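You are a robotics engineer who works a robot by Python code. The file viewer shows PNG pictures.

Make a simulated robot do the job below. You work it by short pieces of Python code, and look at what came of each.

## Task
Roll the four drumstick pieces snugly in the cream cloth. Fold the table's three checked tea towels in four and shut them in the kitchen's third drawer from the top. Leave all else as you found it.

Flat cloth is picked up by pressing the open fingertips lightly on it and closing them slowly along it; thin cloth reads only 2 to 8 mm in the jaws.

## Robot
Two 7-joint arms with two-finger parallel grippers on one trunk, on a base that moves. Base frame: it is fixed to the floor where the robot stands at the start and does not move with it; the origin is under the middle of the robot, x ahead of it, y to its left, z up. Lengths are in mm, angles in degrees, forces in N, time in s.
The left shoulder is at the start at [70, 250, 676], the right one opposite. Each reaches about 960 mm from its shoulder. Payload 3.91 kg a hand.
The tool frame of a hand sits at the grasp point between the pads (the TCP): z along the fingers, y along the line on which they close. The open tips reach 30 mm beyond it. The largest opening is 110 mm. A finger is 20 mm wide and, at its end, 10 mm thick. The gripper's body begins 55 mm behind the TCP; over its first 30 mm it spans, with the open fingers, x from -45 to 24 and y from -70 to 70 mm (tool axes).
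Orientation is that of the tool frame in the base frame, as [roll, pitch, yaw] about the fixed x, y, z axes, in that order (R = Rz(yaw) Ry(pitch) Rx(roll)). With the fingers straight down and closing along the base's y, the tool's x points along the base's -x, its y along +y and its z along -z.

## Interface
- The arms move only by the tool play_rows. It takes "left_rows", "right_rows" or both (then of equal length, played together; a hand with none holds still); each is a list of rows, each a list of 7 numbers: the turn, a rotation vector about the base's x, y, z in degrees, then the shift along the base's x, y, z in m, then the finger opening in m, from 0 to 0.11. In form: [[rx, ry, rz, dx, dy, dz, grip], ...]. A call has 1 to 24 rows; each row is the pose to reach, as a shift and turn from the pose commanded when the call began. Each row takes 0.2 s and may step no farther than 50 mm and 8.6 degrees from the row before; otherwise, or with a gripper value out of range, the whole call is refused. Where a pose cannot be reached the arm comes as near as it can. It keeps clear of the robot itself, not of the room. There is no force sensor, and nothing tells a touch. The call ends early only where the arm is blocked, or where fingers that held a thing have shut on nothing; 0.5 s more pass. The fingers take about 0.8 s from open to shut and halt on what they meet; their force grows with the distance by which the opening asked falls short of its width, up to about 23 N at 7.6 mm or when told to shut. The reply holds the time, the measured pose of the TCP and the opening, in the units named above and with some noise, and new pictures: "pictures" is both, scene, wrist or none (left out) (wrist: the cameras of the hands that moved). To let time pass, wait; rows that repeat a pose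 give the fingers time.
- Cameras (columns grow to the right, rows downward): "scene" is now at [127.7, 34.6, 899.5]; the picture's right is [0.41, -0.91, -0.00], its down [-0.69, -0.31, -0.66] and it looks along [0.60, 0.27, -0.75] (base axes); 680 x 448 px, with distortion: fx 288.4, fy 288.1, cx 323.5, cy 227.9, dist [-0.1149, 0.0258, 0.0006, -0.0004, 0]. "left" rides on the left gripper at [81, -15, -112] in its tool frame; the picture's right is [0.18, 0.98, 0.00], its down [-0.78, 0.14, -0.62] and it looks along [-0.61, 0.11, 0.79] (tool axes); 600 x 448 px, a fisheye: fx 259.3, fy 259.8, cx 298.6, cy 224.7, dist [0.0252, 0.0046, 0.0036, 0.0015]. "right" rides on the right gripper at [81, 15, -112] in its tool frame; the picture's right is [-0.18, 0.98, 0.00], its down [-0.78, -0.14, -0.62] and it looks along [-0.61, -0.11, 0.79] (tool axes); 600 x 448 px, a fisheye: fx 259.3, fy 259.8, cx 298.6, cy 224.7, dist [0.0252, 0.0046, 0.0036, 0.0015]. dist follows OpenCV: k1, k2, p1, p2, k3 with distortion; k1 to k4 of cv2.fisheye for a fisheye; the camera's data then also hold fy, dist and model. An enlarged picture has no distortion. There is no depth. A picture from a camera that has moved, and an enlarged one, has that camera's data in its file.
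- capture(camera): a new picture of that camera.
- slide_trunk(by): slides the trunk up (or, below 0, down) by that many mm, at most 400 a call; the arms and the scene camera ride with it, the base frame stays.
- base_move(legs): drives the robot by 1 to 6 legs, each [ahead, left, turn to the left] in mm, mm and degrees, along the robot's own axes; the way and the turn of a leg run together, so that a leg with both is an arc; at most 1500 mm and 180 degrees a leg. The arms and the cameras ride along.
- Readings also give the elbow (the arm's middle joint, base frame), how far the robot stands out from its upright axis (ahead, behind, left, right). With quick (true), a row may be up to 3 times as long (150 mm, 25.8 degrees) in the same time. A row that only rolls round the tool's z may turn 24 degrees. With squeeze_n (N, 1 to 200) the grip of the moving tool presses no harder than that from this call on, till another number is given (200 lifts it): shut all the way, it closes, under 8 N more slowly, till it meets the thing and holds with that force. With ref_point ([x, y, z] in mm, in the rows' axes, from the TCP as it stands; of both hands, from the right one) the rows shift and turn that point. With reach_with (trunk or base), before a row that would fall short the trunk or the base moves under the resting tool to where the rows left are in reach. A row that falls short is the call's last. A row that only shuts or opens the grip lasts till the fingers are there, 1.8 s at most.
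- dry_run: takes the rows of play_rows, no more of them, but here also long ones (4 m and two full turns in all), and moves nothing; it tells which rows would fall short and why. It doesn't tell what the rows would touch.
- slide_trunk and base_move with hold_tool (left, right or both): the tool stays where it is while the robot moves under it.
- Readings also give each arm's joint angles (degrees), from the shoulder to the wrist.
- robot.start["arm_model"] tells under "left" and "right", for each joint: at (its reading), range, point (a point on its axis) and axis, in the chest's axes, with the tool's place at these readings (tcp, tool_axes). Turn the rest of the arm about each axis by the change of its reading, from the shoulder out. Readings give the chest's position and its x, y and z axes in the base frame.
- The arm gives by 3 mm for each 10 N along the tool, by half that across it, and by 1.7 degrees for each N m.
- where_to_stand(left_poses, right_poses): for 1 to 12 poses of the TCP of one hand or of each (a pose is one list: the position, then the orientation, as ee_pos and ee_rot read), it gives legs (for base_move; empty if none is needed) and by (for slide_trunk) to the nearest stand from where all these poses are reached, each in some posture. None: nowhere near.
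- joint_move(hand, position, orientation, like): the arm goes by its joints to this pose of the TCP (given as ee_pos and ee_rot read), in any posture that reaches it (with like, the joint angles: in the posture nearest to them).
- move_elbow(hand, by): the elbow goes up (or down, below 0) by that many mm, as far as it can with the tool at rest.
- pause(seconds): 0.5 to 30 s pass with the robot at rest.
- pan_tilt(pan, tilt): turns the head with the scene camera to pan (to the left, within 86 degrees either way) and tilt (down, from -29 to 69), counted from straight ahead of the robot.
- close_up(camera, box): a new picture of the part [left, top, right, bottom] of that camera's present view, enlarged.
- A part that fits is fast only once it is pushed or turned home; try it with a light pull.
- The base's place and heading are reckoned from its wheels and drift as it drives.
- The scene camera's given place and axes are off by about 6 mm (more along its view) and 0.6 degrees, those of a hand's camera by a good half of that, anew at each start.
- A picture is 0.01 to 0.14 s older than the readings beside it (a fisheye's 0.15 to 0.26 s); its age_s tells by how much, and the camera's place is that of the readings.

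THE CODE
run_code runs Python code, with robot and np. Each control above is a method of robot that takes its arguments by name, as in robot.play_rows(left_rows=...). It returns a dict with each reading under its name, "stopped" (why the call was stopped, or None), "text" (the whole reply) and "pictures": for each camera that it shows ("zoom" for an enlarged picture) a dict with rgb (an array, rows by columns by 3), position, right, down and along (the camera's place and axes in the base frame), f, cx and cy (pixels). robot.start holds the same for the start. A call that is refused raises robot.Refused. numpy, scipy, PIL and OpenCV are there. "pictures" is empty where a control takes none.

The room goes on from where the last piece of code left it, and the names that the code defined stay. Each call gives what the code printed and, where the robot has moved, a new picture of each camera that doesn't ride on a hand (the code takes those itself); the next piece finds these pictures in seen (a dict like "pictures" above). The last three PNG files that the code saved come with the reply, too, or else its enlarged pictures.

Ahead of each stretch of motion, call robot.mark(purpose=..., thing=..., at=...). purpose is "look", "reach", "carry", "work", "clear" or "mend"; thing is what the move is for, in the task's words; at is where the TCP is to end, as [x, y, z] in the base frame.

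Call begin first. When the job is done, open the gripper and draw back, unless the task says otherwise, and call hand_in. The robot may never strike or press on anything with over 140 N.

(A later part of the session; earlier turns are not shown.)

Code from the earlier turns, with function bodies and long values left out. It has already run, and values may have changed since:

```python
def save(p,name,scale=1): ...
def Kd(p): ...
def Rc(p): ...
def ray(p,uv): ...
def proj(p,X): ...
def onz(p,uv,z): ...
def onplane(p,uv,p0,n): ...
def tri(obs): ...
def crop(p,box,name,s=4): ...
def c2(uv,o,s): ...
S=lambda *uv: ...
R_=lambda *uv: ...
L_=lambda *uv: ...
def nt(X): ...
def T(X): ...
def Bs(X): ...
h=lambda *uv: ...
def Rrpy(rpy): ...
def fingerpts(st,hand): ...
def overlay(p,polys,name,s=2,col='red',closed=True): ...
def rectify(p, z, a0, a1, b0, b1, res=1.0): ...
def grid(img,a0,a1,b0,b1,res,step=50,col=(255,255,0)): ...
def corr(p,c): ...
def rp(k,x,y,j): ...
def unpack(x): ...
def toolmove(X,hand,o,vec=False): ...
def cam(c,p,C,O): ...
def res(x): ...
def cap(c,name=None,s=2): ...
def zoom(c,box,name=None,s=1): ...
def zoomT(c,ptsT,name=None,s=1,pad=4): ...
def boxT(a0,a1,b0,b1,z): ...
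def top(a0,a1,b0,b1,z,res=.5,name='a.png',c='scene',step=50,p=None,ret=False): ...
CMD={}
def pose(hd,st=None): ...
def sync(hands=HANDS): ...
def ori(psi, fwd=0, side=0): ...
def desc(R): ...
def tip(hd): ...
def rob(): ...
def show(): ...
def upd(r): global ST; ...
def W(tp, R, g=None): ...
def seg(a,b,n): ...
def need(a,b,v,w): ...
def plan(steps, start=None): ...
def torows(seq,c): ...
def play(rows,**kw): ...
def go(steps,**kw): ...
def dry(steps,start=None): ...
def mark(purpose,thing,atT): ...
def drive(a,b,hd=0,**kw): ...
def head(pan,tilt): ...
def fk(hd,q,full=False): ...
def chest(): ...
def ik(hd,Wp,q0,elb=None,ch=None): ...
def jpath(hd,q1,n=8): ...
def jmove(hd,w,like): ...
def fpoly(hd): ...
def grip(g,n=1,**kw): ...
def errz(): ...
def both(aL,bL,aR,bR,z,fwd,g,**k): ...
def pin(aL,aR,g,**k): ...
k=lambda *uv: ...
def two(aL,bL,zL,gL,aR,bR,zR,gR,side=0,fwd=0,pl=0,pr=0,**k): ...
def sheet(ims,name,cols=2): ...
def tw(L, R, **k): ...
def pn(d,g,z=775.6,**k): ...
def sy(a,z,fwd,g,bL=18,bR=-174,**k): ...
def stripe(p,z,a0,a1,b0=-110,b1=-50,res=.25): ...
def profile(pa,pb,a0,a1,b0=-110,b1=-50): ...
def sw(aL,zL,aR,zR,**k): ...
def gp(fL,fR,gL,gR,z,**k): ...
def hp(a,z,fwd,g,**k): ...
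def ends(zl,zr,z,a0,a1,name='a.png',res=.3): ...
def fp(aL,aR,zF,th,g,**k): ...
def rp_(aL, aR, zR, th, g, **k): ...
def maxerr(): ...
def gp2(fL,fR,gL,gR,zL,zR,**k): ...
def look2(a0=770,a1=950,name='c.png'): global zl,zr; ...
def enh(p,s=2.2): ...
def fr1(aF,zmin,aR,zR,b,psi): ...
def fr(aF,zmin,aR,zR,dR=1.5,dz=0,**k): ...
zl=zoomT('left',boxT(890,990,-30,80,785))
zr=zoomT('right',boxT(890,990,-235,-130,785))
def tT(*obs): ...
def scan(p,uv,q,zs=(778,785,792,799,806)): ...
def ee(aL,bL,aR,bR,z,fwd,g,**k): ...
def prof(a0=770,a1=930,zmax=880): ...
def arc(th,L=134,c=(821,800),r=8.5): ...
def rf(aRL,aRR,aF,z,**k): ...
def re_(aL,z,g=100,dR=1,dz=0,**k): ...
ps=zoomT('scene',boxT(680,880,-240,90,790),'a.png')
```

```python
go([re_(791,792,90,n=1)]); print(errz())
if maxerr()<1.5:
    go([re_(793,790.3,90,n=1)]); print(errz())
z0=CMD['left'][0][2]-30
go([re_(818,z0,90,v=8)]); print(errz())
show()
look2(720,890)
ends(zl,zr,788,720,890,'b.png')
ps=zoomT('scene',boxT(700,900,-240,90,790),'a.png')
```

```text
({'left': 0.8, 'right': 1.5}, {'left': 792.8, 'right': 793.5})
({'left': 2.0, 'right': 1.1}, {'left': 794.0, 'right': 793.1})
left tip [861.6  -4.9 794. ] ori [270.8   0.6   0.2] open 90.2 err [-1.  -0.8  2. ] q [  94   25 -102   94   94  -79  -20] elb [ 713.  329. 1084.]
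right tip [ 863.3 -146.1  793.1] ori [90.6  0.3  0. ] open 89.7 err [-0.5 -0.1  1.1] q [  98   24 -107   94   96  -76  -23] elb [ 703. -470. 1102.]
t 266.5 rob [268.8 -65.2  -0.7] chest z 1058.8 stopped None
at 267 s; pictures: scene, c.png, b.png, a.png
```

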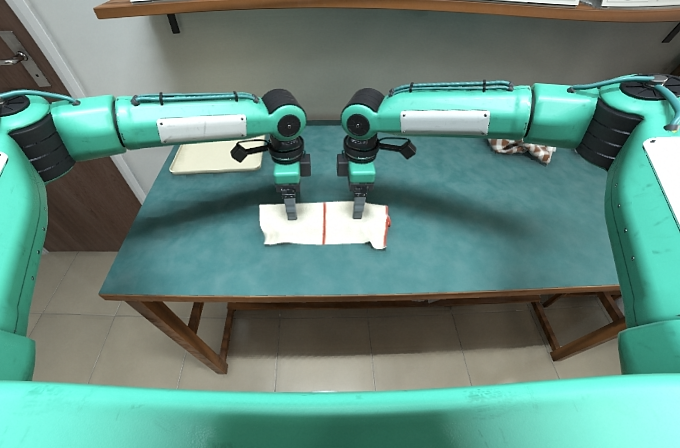

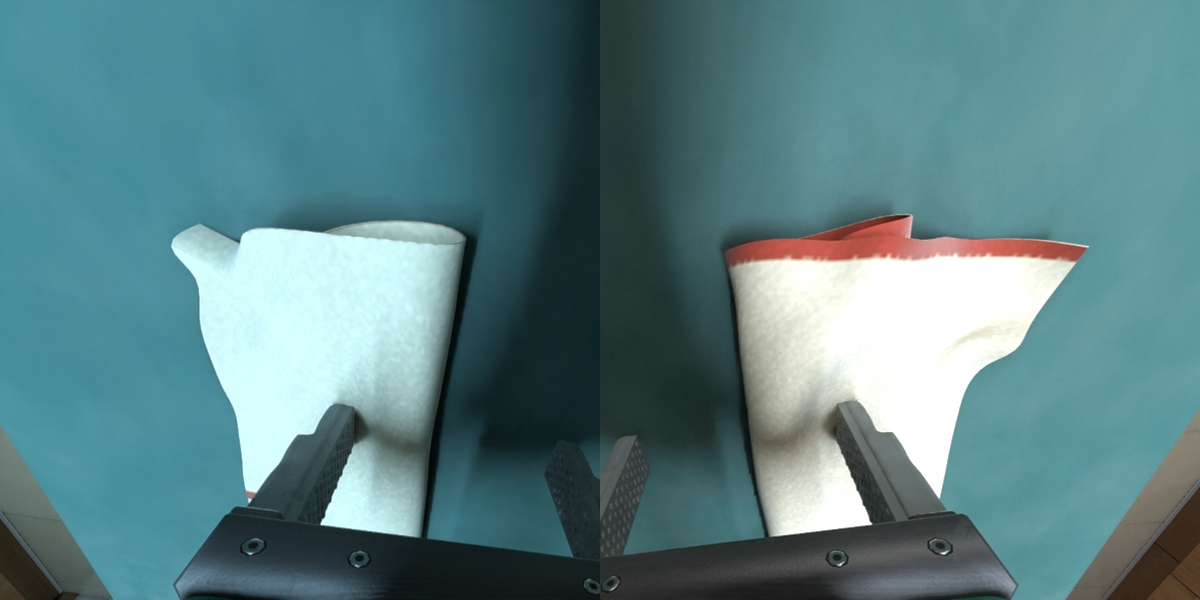

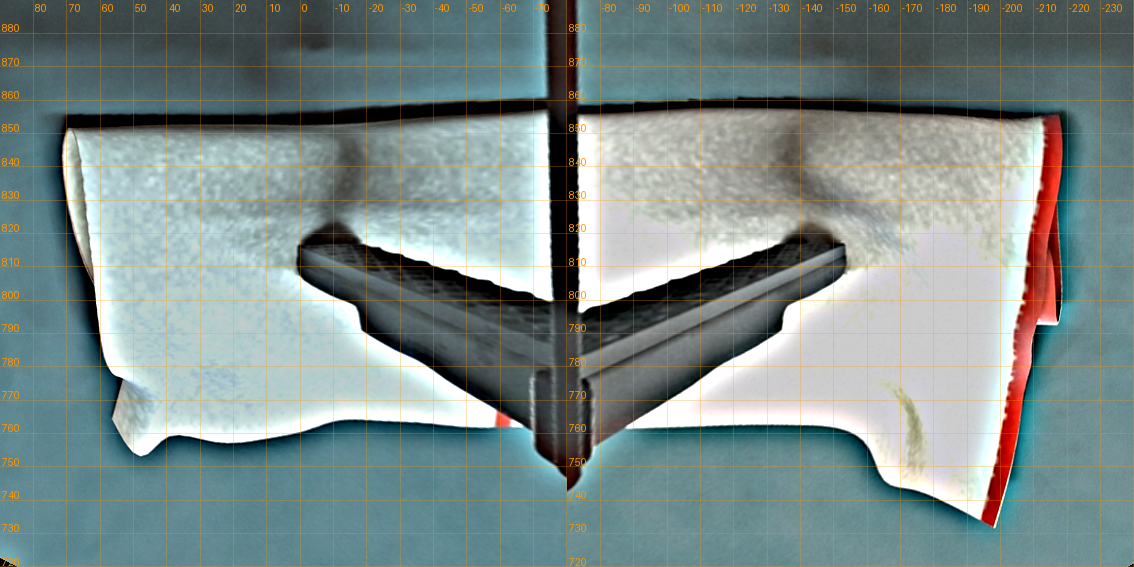

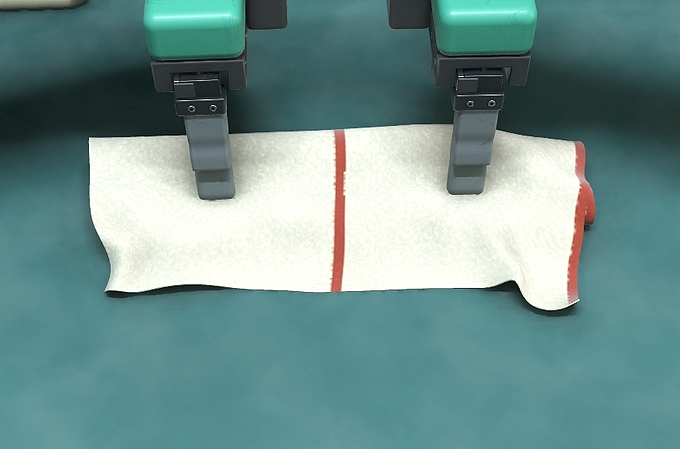

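```python
for a in (848,878):
    go([re_(a,792,90,v=10)]); print(a,errz())
    if maxerr()>4: break
show()
look2(770,930)
ends(zl,zr,788,770,930,'b.png')
ps=zoomT('scene',boxT(740,940,-240,90,790),'a.png')
```

```text
848 ({'left': 2.4, 'right': 1.5}, {'left': 794.4, 'right': 793.5})
878 ({'left': 2.0, 'right': 0.9}, {'left': 794.0, 'right': 792.9})
left tip [922.2  -4.7 794. ] ori [270.8   0.6   0.3] open 90.0 err [-0.5 -0.5  2. ] q [  93   21 -102   82   95  -80  -29] elb [ 722.  303. 1079.]
right tip [ 923.6 -145.6  792.9] ori [90.5  0.3  0. ] open 89.7 err [-0.2  0.4  0.9] q [  96   20 -106   81   98  -77  -32] elb [ 714. -443. 1096.]
t 268.7 rob [268.9 -65.2  -0.7] chest z 1061.0 stopped None
at 269 s; pictures: scene, c.png, b.png, a.png
```

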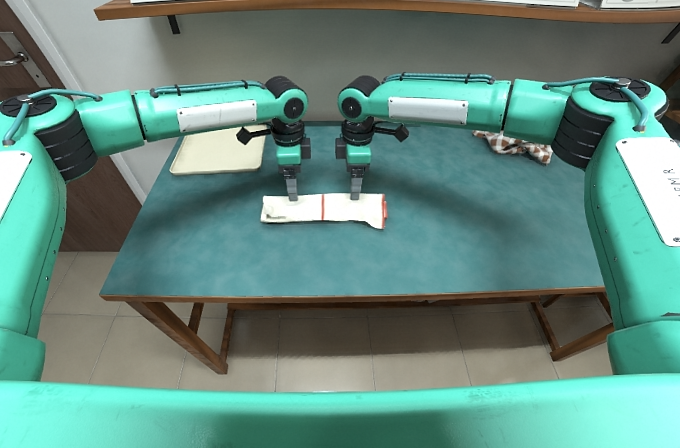

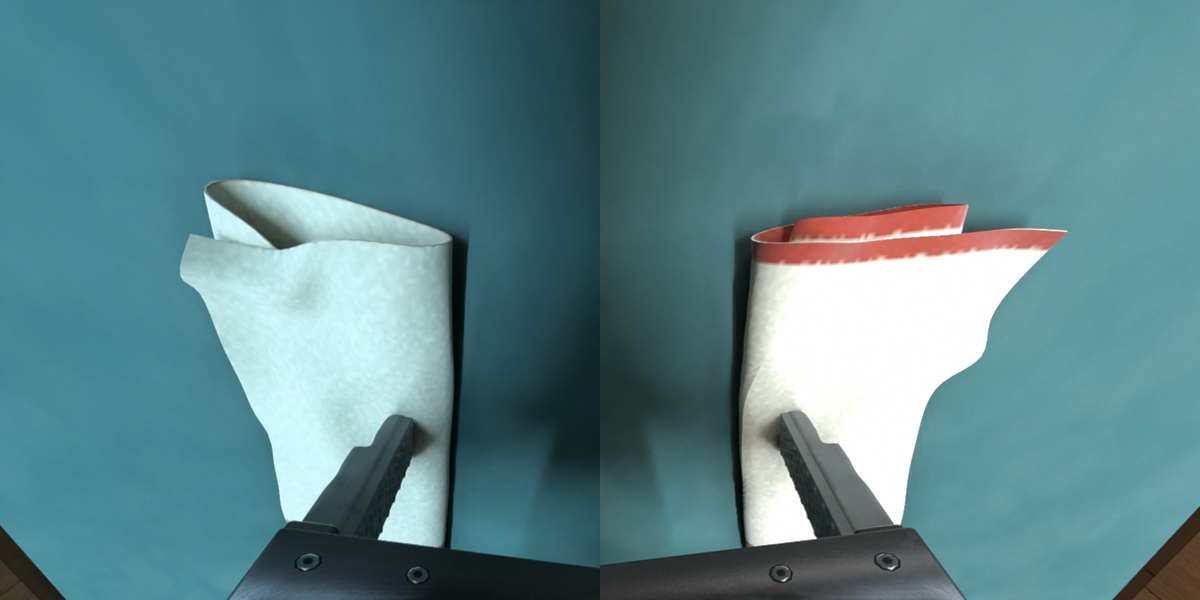

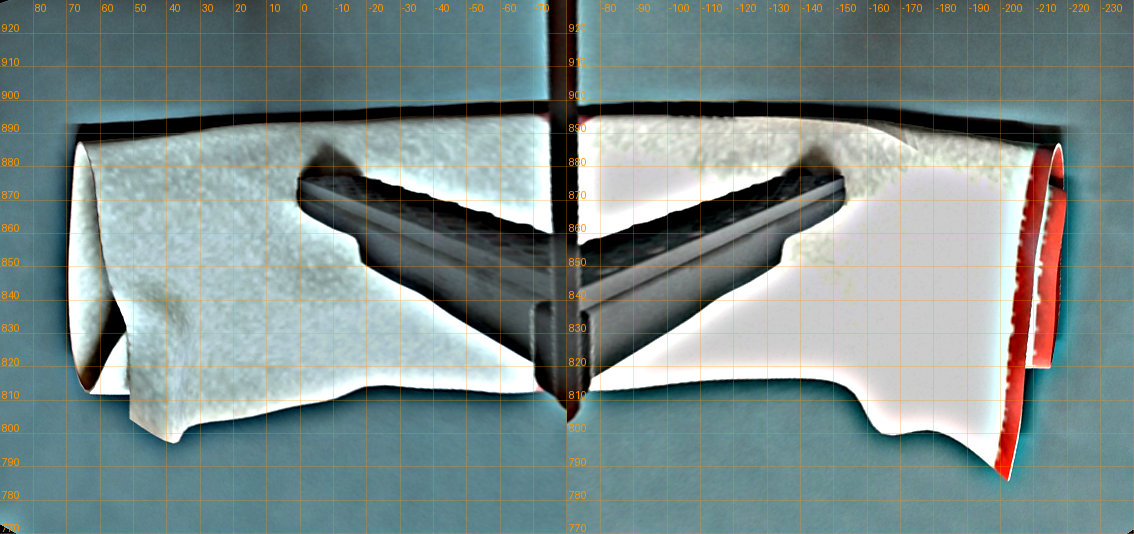

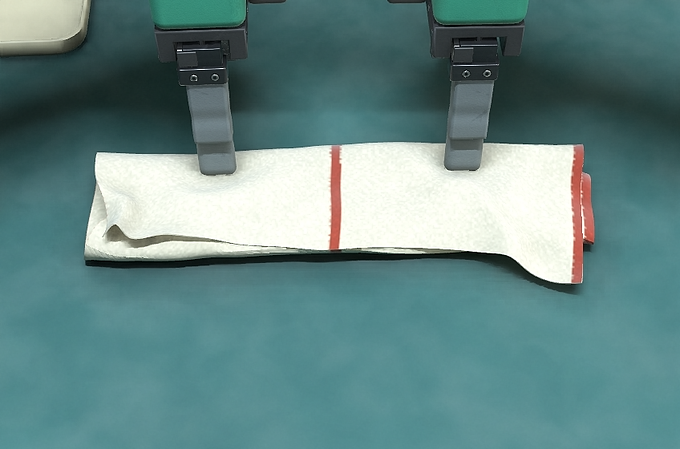

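```python
def ct(c,z,g=30,dR=1,dz=-.7,**k): return tw((c,-4,z,-89.3,0,0,g),(c+dR,-146,z+dz,90.7,0,0,g),**k)
mark('work','cream cloth',(980,-76,793))
go([re_(878,803,90,n=1),ct(880,812,60),ct(826,808,30),ct(821,797,30),ct(821,792,30,n=1)]); print(errz())
for c in (860,900):
    go([ct(c,792,v=12)]); print(c,errz())
    if maxerr()>4: break
show()
look2(810,970)
ends(zl,zr,788,810,970,'b.png')
ps=zoomT('scene',boxT(780,980,-240,90,790),'a.png')
```

```text
({'left': 2.7, 'right': 3.0}, {'left': 794.7, 'right': 794.3})
860 ({'left': 1.8, 'right': 2.4}, {'left': 793.8, 'right': 793.7})
900 ({'left': 1.9, 'right': 2.7}, {'left': 793.9, 'right': 794.0})
left tip [899.1  -5.2 793.9] ori [270.9   0.2   0.2] open 30.1 err [-0.8 -1.1  1.9] q [  94   23 -102   87   95  -79  -25] elb [ 718.  314. 1083.]
right tip [ 900.8 -145.7  794. ] ori [90.5  0.1 -0.1] open 29.6 err [-0.1  0.2  2.7] q [  97   22 -106   86   98  -77  -29] elb [ 709. -455. 1098.]
t 273.3 rob [268.9 -65.2  -0.7] chest z 1058.2 stopped None
at 273 s; pictures: scene, c.png, b.png, a.png
```

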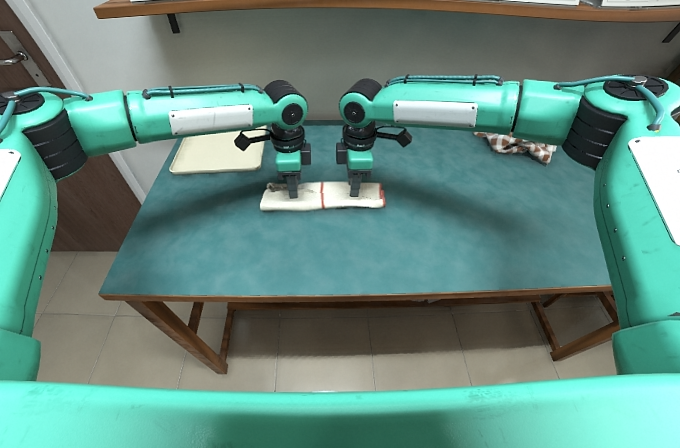

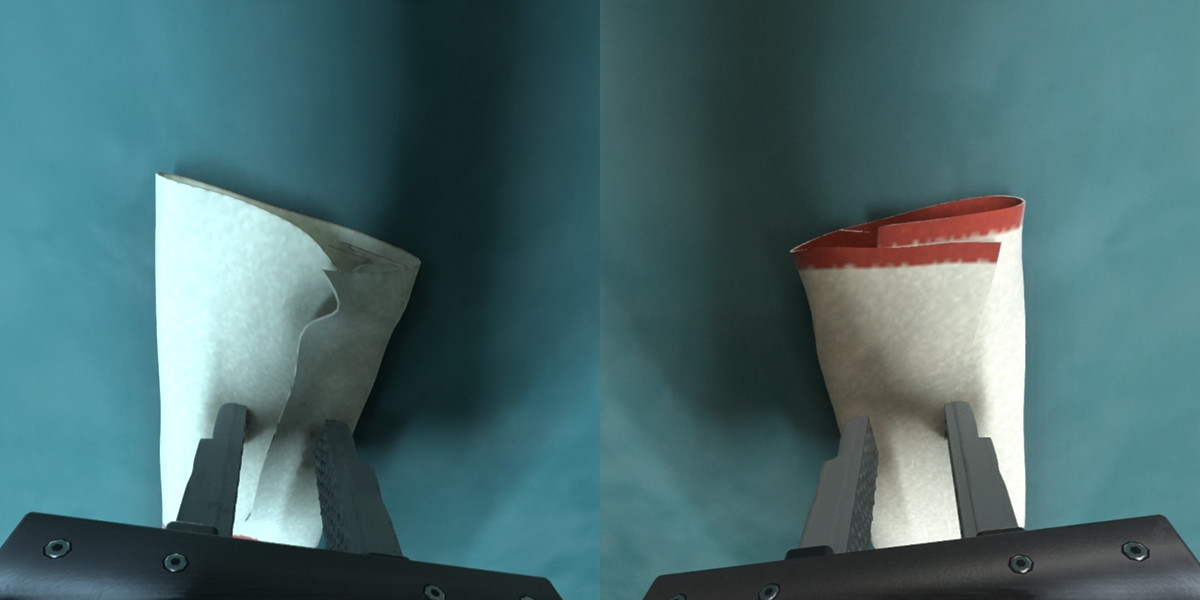

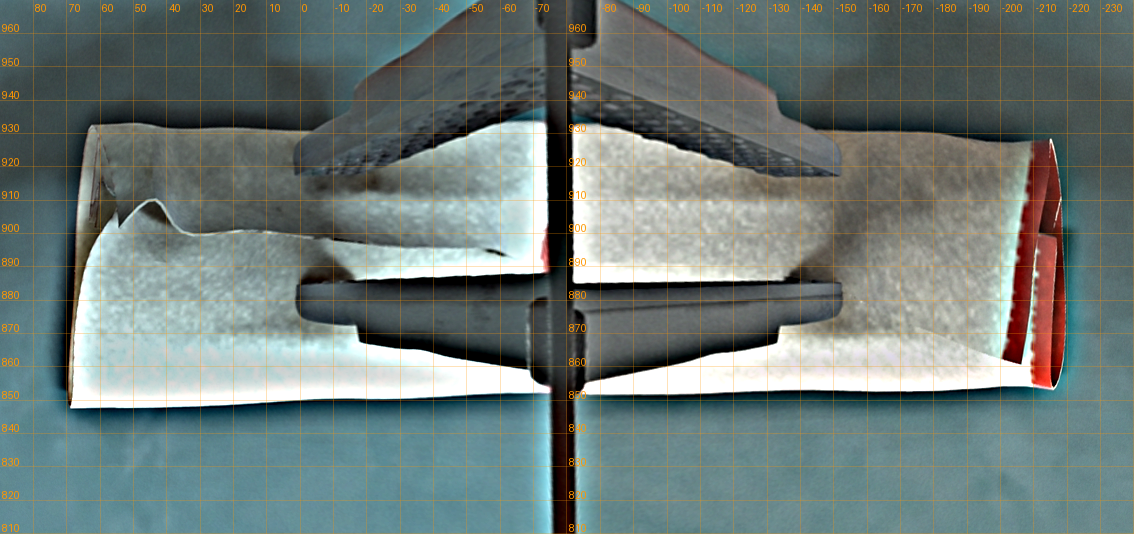

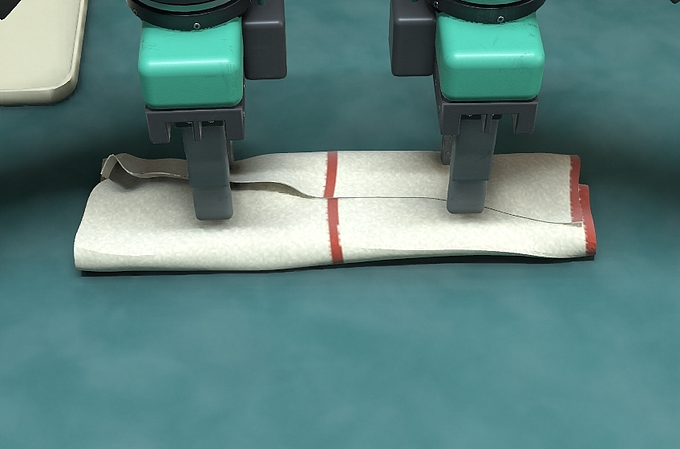

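```python
z1=zoomT('left',boxT(845,940,40,80,785)); z2=zoomT('right',boxT(845,940,-230,-195,785))
sheet([enh(z1,2.5),enh(z2,2.5)],'a.png')
z3=zoomT('left',boxT(890,940,45,75,785)); z4=zoomT('right',boxT(885,935,-228,-200,785))
sheet([enh(z3,3),enh(z4,3)],'b.png')
z5=zoomT('scene',boxT(840,945,-130,-20,790)); sheet([enh(z5,2.5)],'c.png')
```

```text
at 273 s; pictures: a.png, b.png, c.png
```

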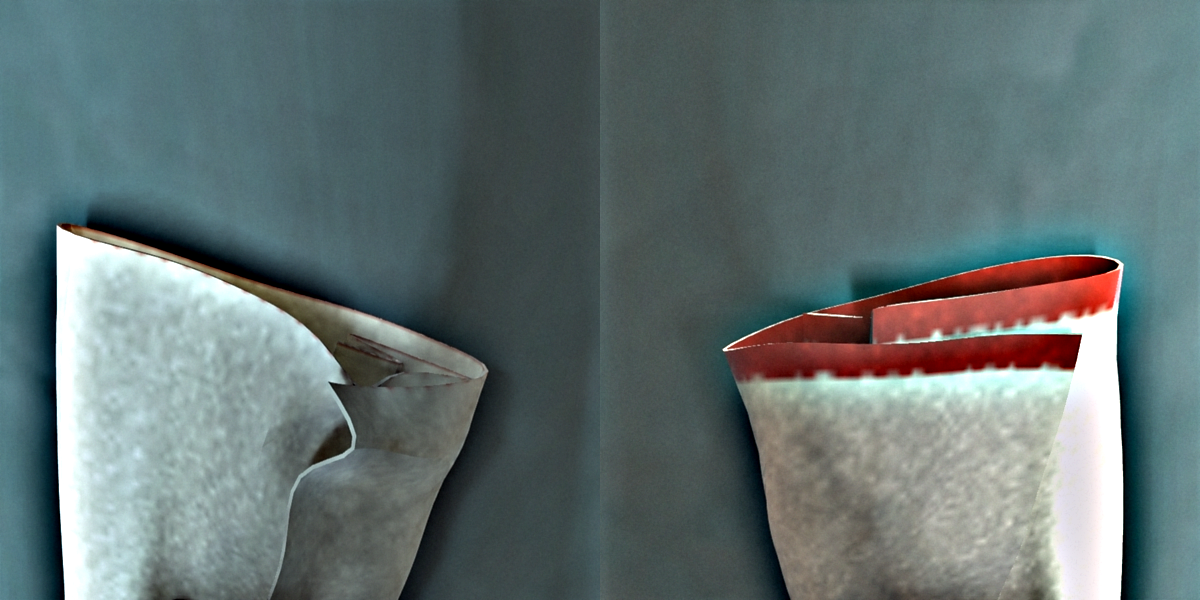

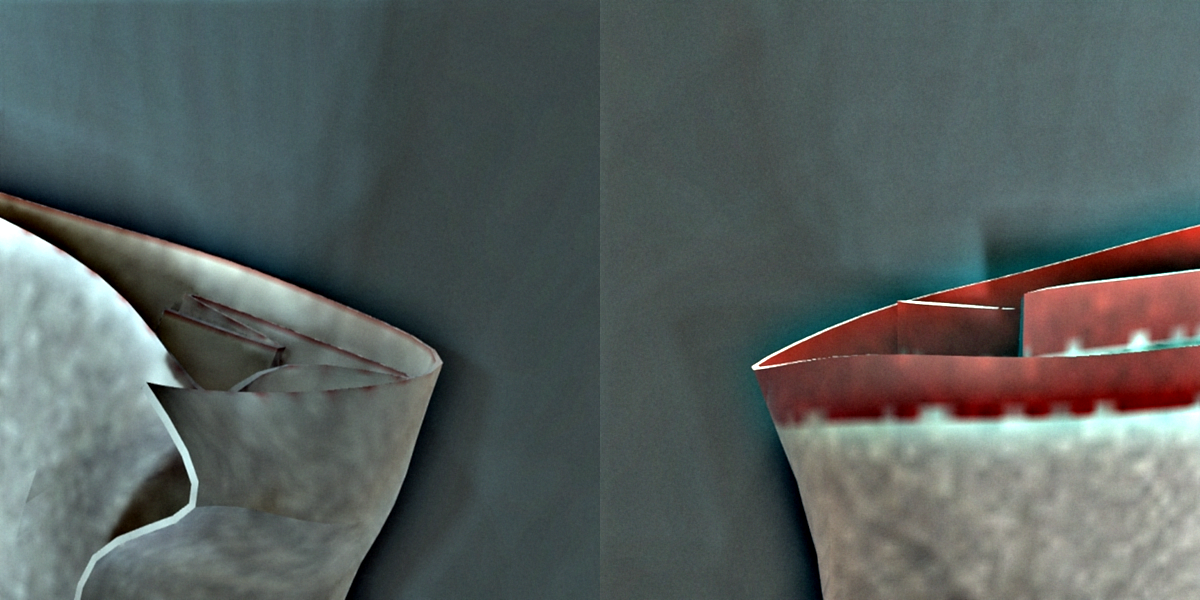

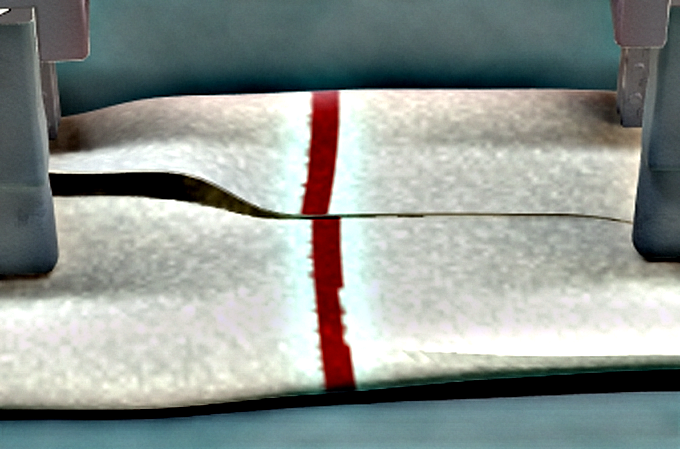

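```python
mark('look','cream cloth',(895,100,805))
st=[dict(left=W((899,-4,812),ori(-90,0,0),40),v=25),dict(left=W((895,90,815),ori(-90,0,36),100)),dict(left=W((892,105,795),ori(-90,0,47),108),v=25)]
r=dry(st)
if 'every row' in r['text']:
    go(st); show()
    z1=zoomT('left',np.r_[boxT(845,940,20,70,776),boxT(845,940,20,70,800)]); print(T(z1['position']))
    sheet([z1['rgb'],enh(z1,2.5)],'a.png'); cap('left','b.png',1)
```

```text
8 rows; every row is in reach
left tip [891.6 104.1 795.8] ori [270.3  -0.   47.3] open 108.3 err [-0.5 -0.8  0.6] q [ 74  53 -83  92 122 -57 -64] elb [593. 486. 988.]
right tip [ 900.6 -145.5  793.9] ori [90.4  0.2  0. ] open 29.8 err [-0.3  0.5  2.6] q [  98   22 -107   86   98  -77  -29] elb [ 710. -454. 1099.]
t 276.0 rob [268.9 -65.2  -0.7] chest z 1055.3 stopped None
[875.2 261.2 832.2]
at 276 s; pictures: scene, a.png, b.png
```

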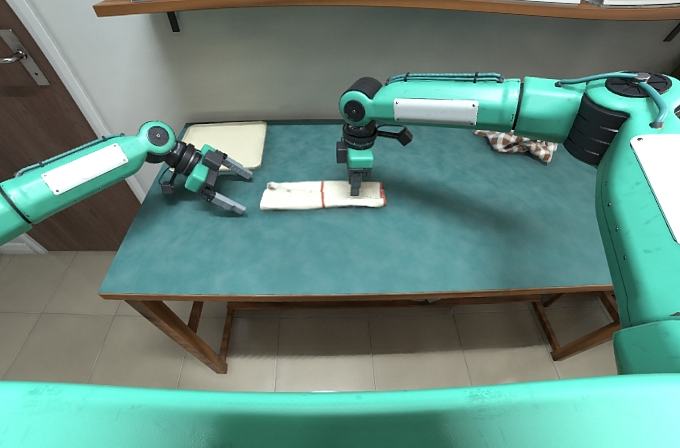

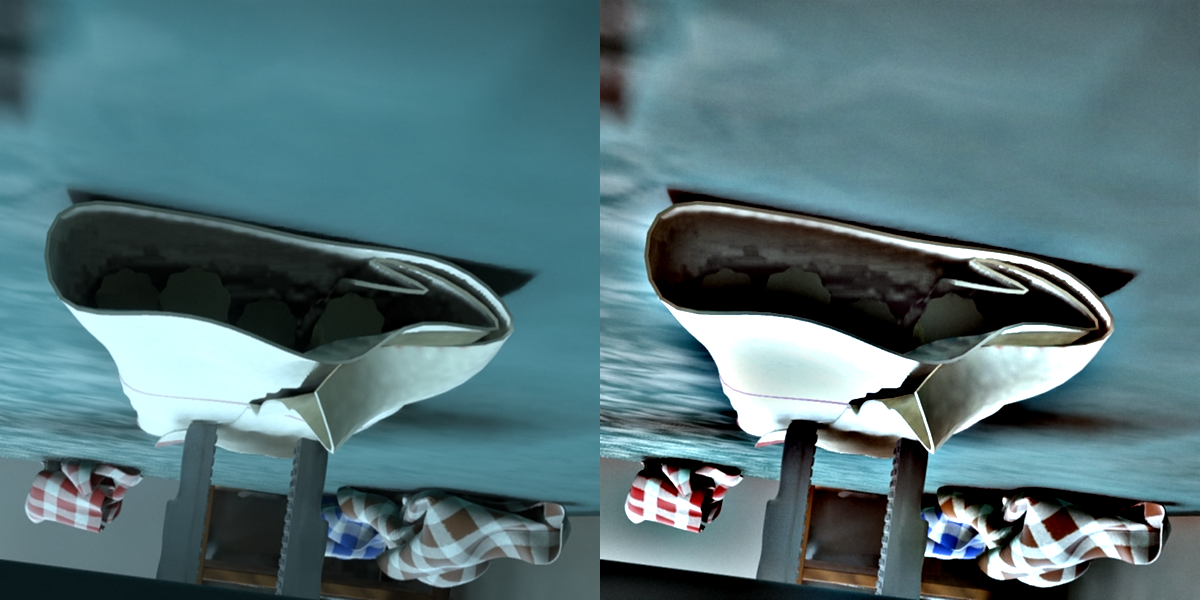

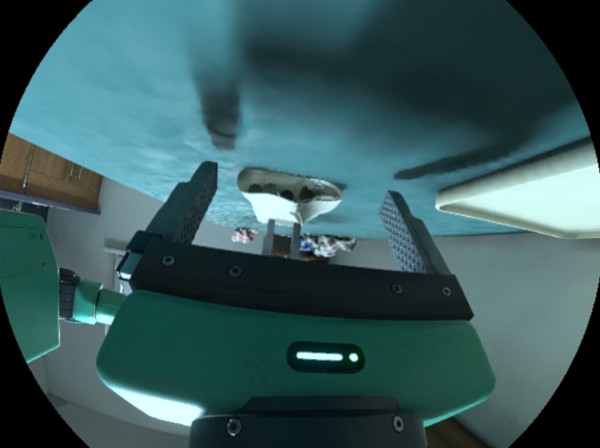

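```python
def bright(p,g=.45,rot=True,lo=0):
    f=np.clip((p['rgb'].astype(np.float32)-lo)/255,0,1)**g; im=(f*255).astype(np.uint8)
    return im[::-1,::-1].copy() if rot else im
z1=zoomT('left',np.r_[boxT(850,935,30,66,776),boxT(850,935,30,66,797)],pad=0)
z2=zoomT('left',np.r_[boxT(885,930,20,66,776),boxT(885,930,20,66,797)],pad=0)
def st_(p,hi=90): return np.clip((p['rgb'].astype(np.float32)-5)*255/hi,0,255).astype(np.uint8)[::-1,::-1].copy()
sheet([st_(z1),st_(z2)],'a.png')
```

```text
at 276 s; pictures: a.png
```

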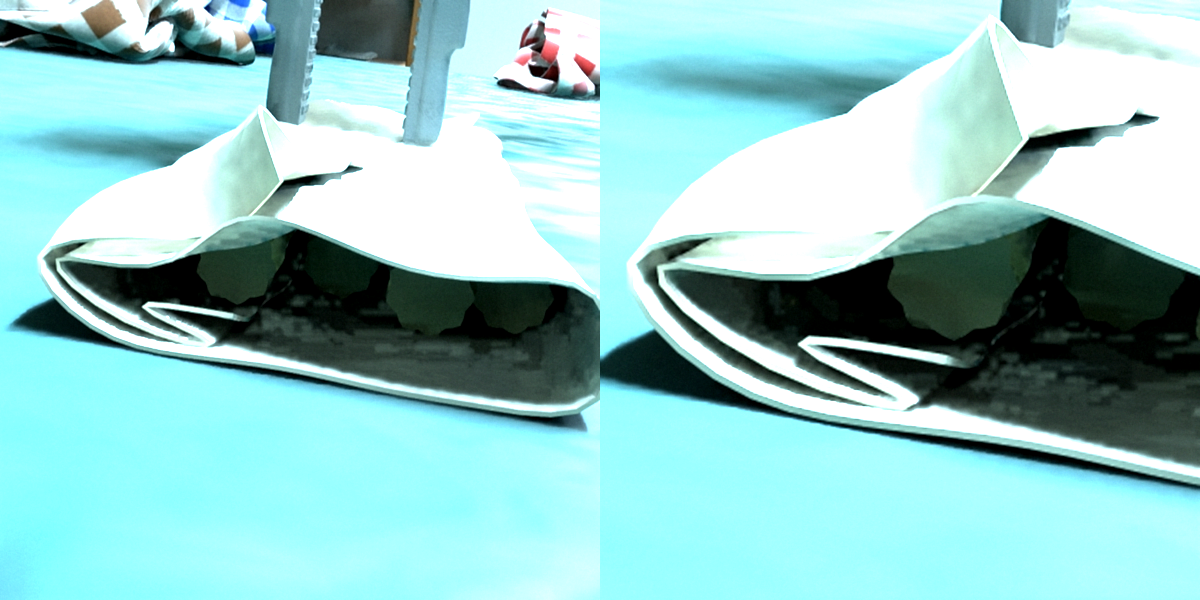

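```python
mark('look','cream cloth',(892,-290,800))
st=[dict(right=W((900,-146,812),ori(90,0,0),40),left=W((893,95,812),ori(-90,0,40),100),v=25),
    dict(right=W((895,-262,818),ori(90,0,-38),100),left=W((895,30,830),ori(-90,0,10),50)),
    dict(right=W((890,-295,797),ori(90,0,-52),108),left=W((895,-4,830),ori(-90,0,0),30),v=25)]
r=dry(st)
if 'every row' in r['text']:
    go(st); show()
    z1=zoomT('right',np.r_[boxT(845,940,-225,-180,776),boxT(845,940,-225,-180,800)],pad=0); print(T(z1['position']))
    sheet([z1['rgb'][::-1,::-1].copy(),st_(z1,70)],'a.png')
```

```text
8 rows; every row is in reach
left tip [894.3  -5.8 829.8] ori [270.    0.1   0.1] open 30.2 err [-0.6 -1.8 -0.2] q [  97   24 -101   88   97  -82  -25] elb [ 716.  318. 1102.]
right tip [ 889.6 -296.   797.4] ori [ 89.8   0.  -52.3] open 107.6 err [-0.4 -1.1  0.2] q [ 74  56 -86  88 133 -60 -77] elb [ 564. -642.  996.]
t 278.7 rob [268.9 -65.2  -0.7] chest z 1059.0 stopped None
[ 874.3 -457.5  818.2]
at 279 s; pictures: scene, a.png
```

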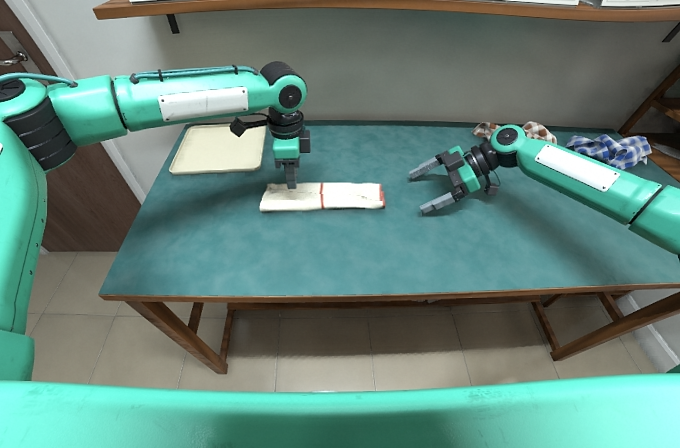

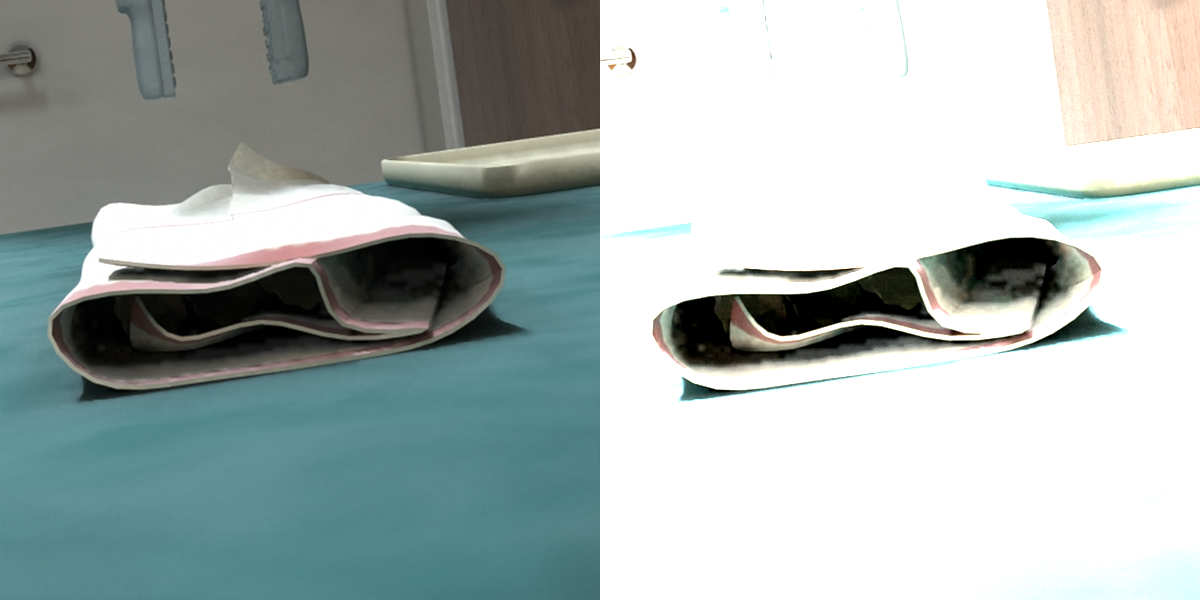

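```python
mark('work','cream cloth',(970,-76,793))
go([dict(right=W((888,-270,822),ori(90,0,-40),90),v=30),dict(right=W((850,-160,825),ori(90.7,0,-5),30),left=W((848,-4,820),ori(-89.3,0,0),30)),ct(846,800,30,v=20),ct(846,792,30,n=1)]); print(errz())
for c in (888,930,970):
    if maxerr()>4.5: break
    go([ct(c,792,v=14)]); print(c,errz())
show()
look2(880,1040)
ends(zl,zr,786,880,1040,'b.png')
ps=zoomT('scene',boxT(850,1050,-240,90,790),'a.png')
```

```text
({'left': 1.8, 'right': 1.8}, {'left': 793.8, 'right': 793.1})
888 ({'left': 1.9, 'right': 2.3}, {'left': 793.9, 'right': 793.6})
930 ({'left': 2.5, 'right': 2.2}, {'left': 794.5, 'right': 793.5})
970 ({'left': 1.2, 'right': 1.5}, {'left': 793.2, 'right': 792.8})
left tip [968.8  -4.6 793.2] ori [270.7   0.1   0.1] open 29.9 err [-1.2 -0.5  1.2] q [  93   17 -102   70   96  -80  -36] elb [ 730.  276. 1075.]
right tip [ 970.6 -145.6  792.8] ori [90.4 -0.1 -0.1] open 29.5 err [-0.5  0.3  1.5] q [  95   16 -105   70   99  -79  -39] elb [ 722. -417. 1084.]
t 284.9 rob [268.9 -65.2  -0.7] chest z 1057.6 stopped None
at 285 s; pictures: scene, c.png, b.png, a.png
```

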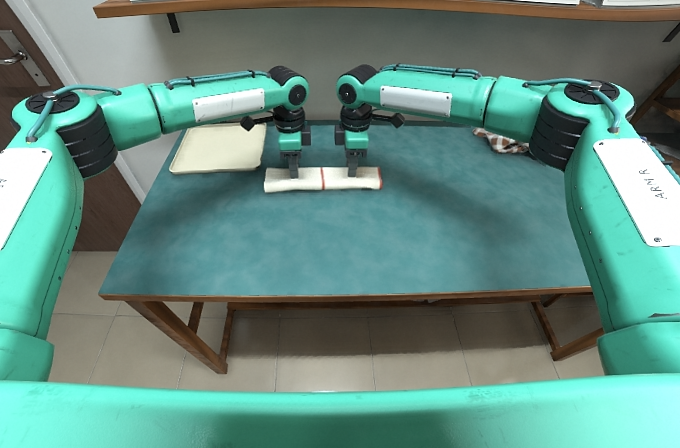

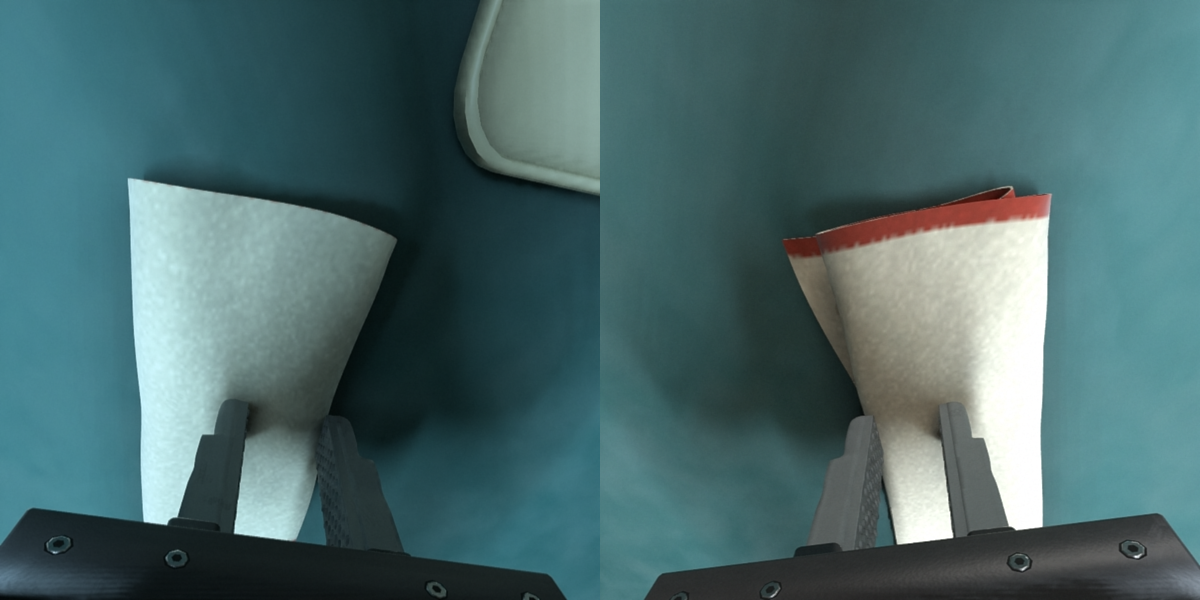

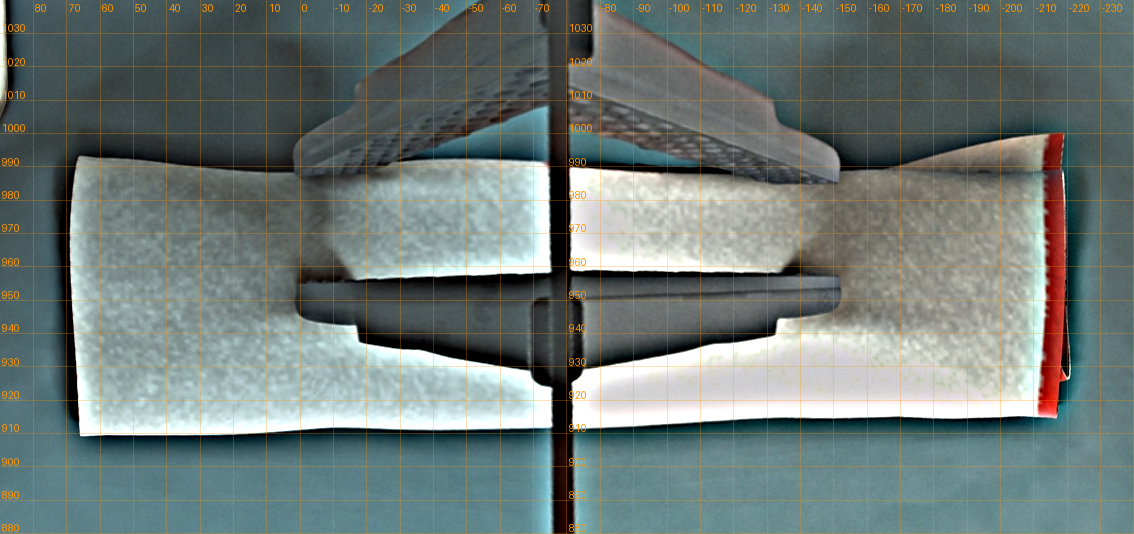

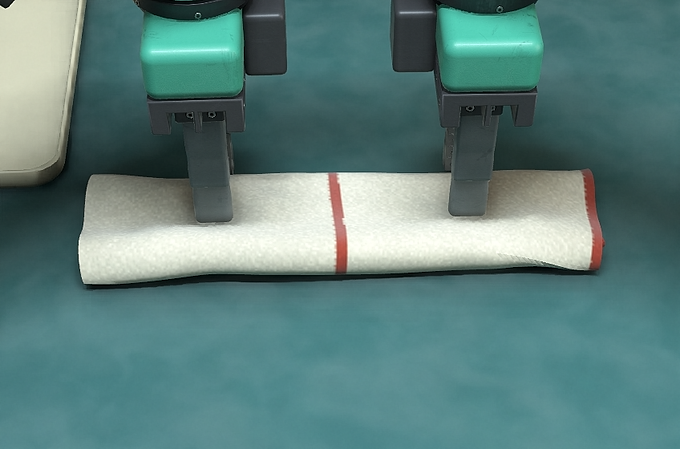

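```python
def po1(aP,zP,aN,zN,b,psi):
    # aP,zP: rear finger's outer tip edge ; aN,zN: front finger's outer tip edge
    th=np.arctan2(zP-zN,aN-aP); g=np.hypot(zP-zN,aN-aP)-20
    return ((aP+aN)/2,b,(zP+zN)/2,psi,np.degrees(th),0,g)
def po(aP,zP,aN,zN,dR=0,**k): return tw(po1(aP,zP,aN,zN,-4,-89.3),po1(aP+dR,zP,aN+dR,zN,-146,90.7),**k)
mark('work','cream cloth',(972,-76,782))
go([ct(972,806,30,n=1),po(997,806,1030,805),po(997,783,1030,781.5,v=15)]); print(errz())
go([po(955,783,988,781.5,v=9)]); show()
look2(870,1030)
ends(zl,zr,782,870,1030,'b.png')
ps=zoomT('scene',boxT(850,1050,-240,90,790),'a.png')
```

```text
({'left': 0.1, 'right': -0.5}, {'left': 782.3, 'right': 781.7})
left tip [971.9  -5.3 781.8] ori [270.6   2.6   0.1] open 12.8 err [ 0.4 -1.3 -0.4] q [  91   16 -101   67   97  -82  -38] elb [ 733.  268. 1064.]
right tip [ 971.6 -146.1  782.3] ori [90.5  2.4 -0.2] open 13.2 err [-0.  -0.2  0.1] q [  92   15 -104   67   99  -80  -41] elb [ 725. -411. 1075.]
t 288.0 rob [268.9 -65.2  -0.7] chest z 1062.6 stopped None
at 288 s; pictures: scene, c.png, b.png, a.png
```

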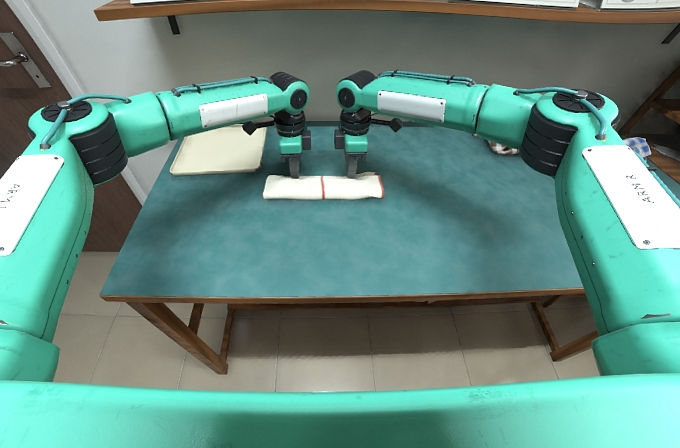

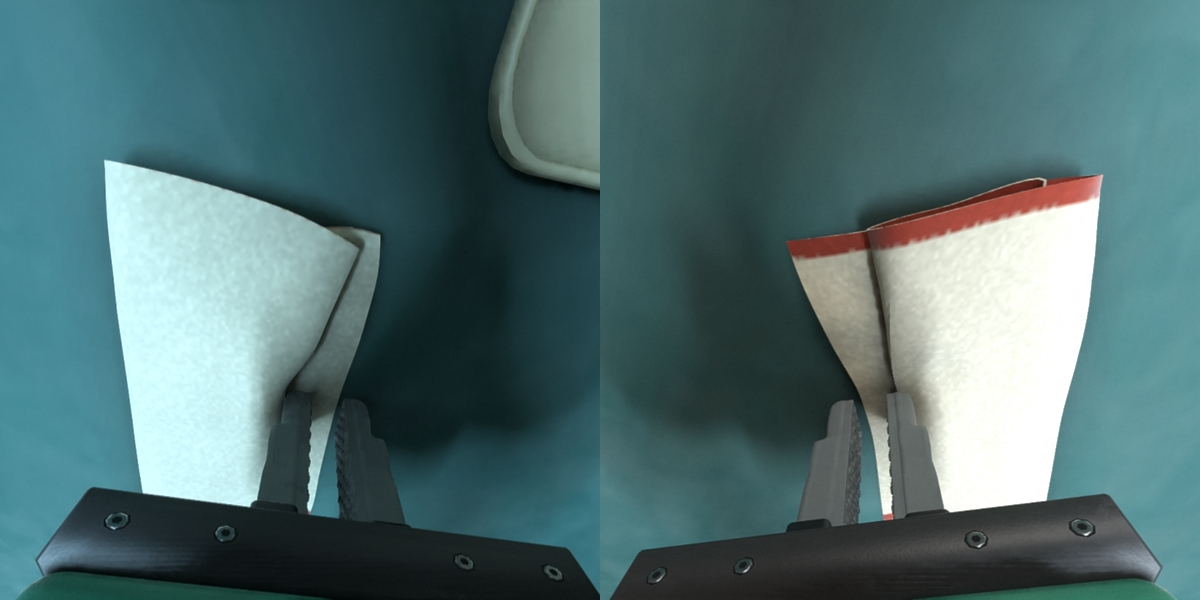

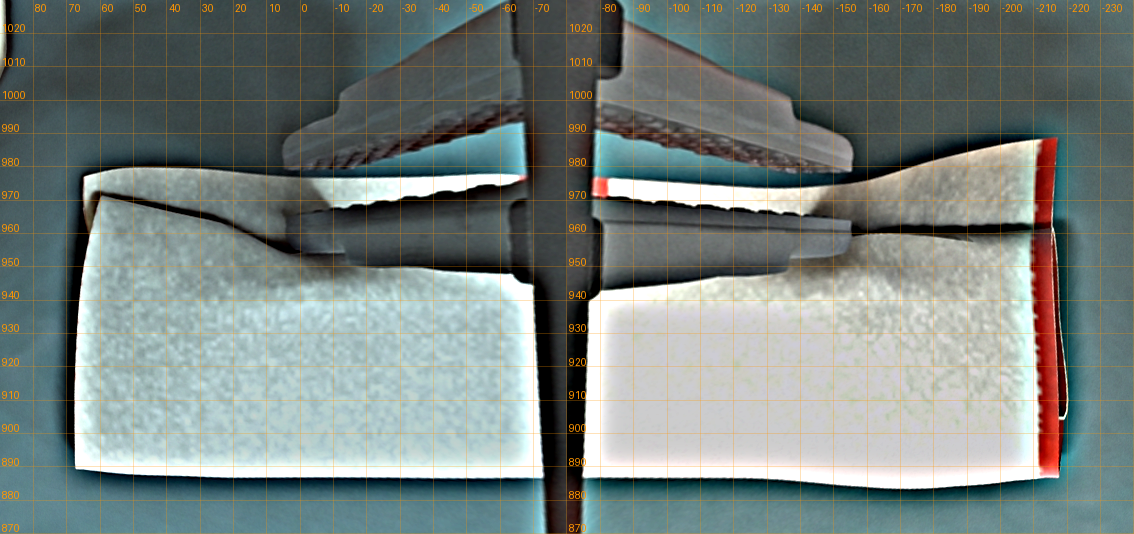

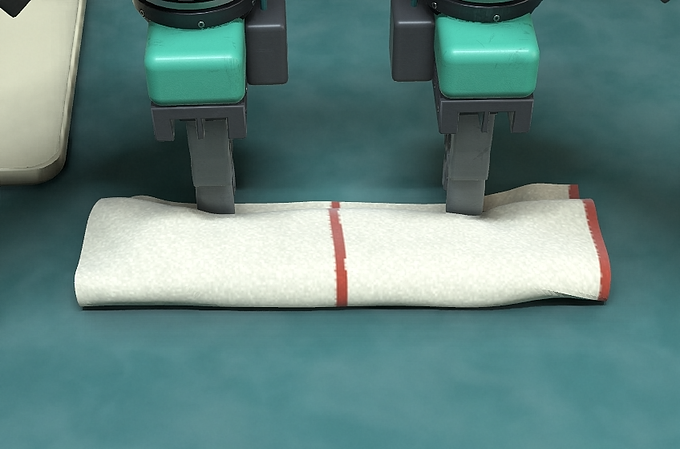

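```python
go([po(950,783.5,972.5,780.5,n=3),po(949.5,781,972,776.2,n=2)]); show()
go([po(940,781.5,972,776.2,n=3),po(931,782,972,776.2,n=3)]); show()
look2(850,1010)
ends(zl,zr,784,850,1010,'b.png')
ps=zoomT('scene',boxT(830,1030,-240,90,790),'a.png')
```

```text
left tip [960.6  -5.4 779.9] ori [270.6  12.    0.1] open 2.6 err [-0.2 -1.4  1.3] q [  90   13 -100   59  104  -89  -43] elb [ 737.  248. 1056.]
right tip [ 960.5 -145.3  779.1] ori [90.5 12.3 -0.4] open 1.6 err [-0.1  0.5  0.5] q [  92   12 -104   58  107  -87  -47] elb [ 729. -388. 1067.]
t 289.6 rob [268.9 -65.2  -0.7] chest z 1061.0 stopped None
left tip [952.5  -5.6 780.3] ori [270.5   8.1   0.1] open 21.1 err [ 1.1 -1.6  1.2] q [  90   16 -101   66  101  -86  -39] elb [ 733.  266. 1061.]
right tip [ 951.3 -145.7  779.8] ori [90.6  8.  -0.2] open 21.6 err [-0.2  0.1  0.7] q [  93   15 -105   66  104  -83  -42] elb [ 725. -409. 1074.]
t 291.3 rob [268.9 -65.2  -0.7] chest z 1060.9 stopped None
at 291 s; pictures: scene, c.png, b.png, a.png
```

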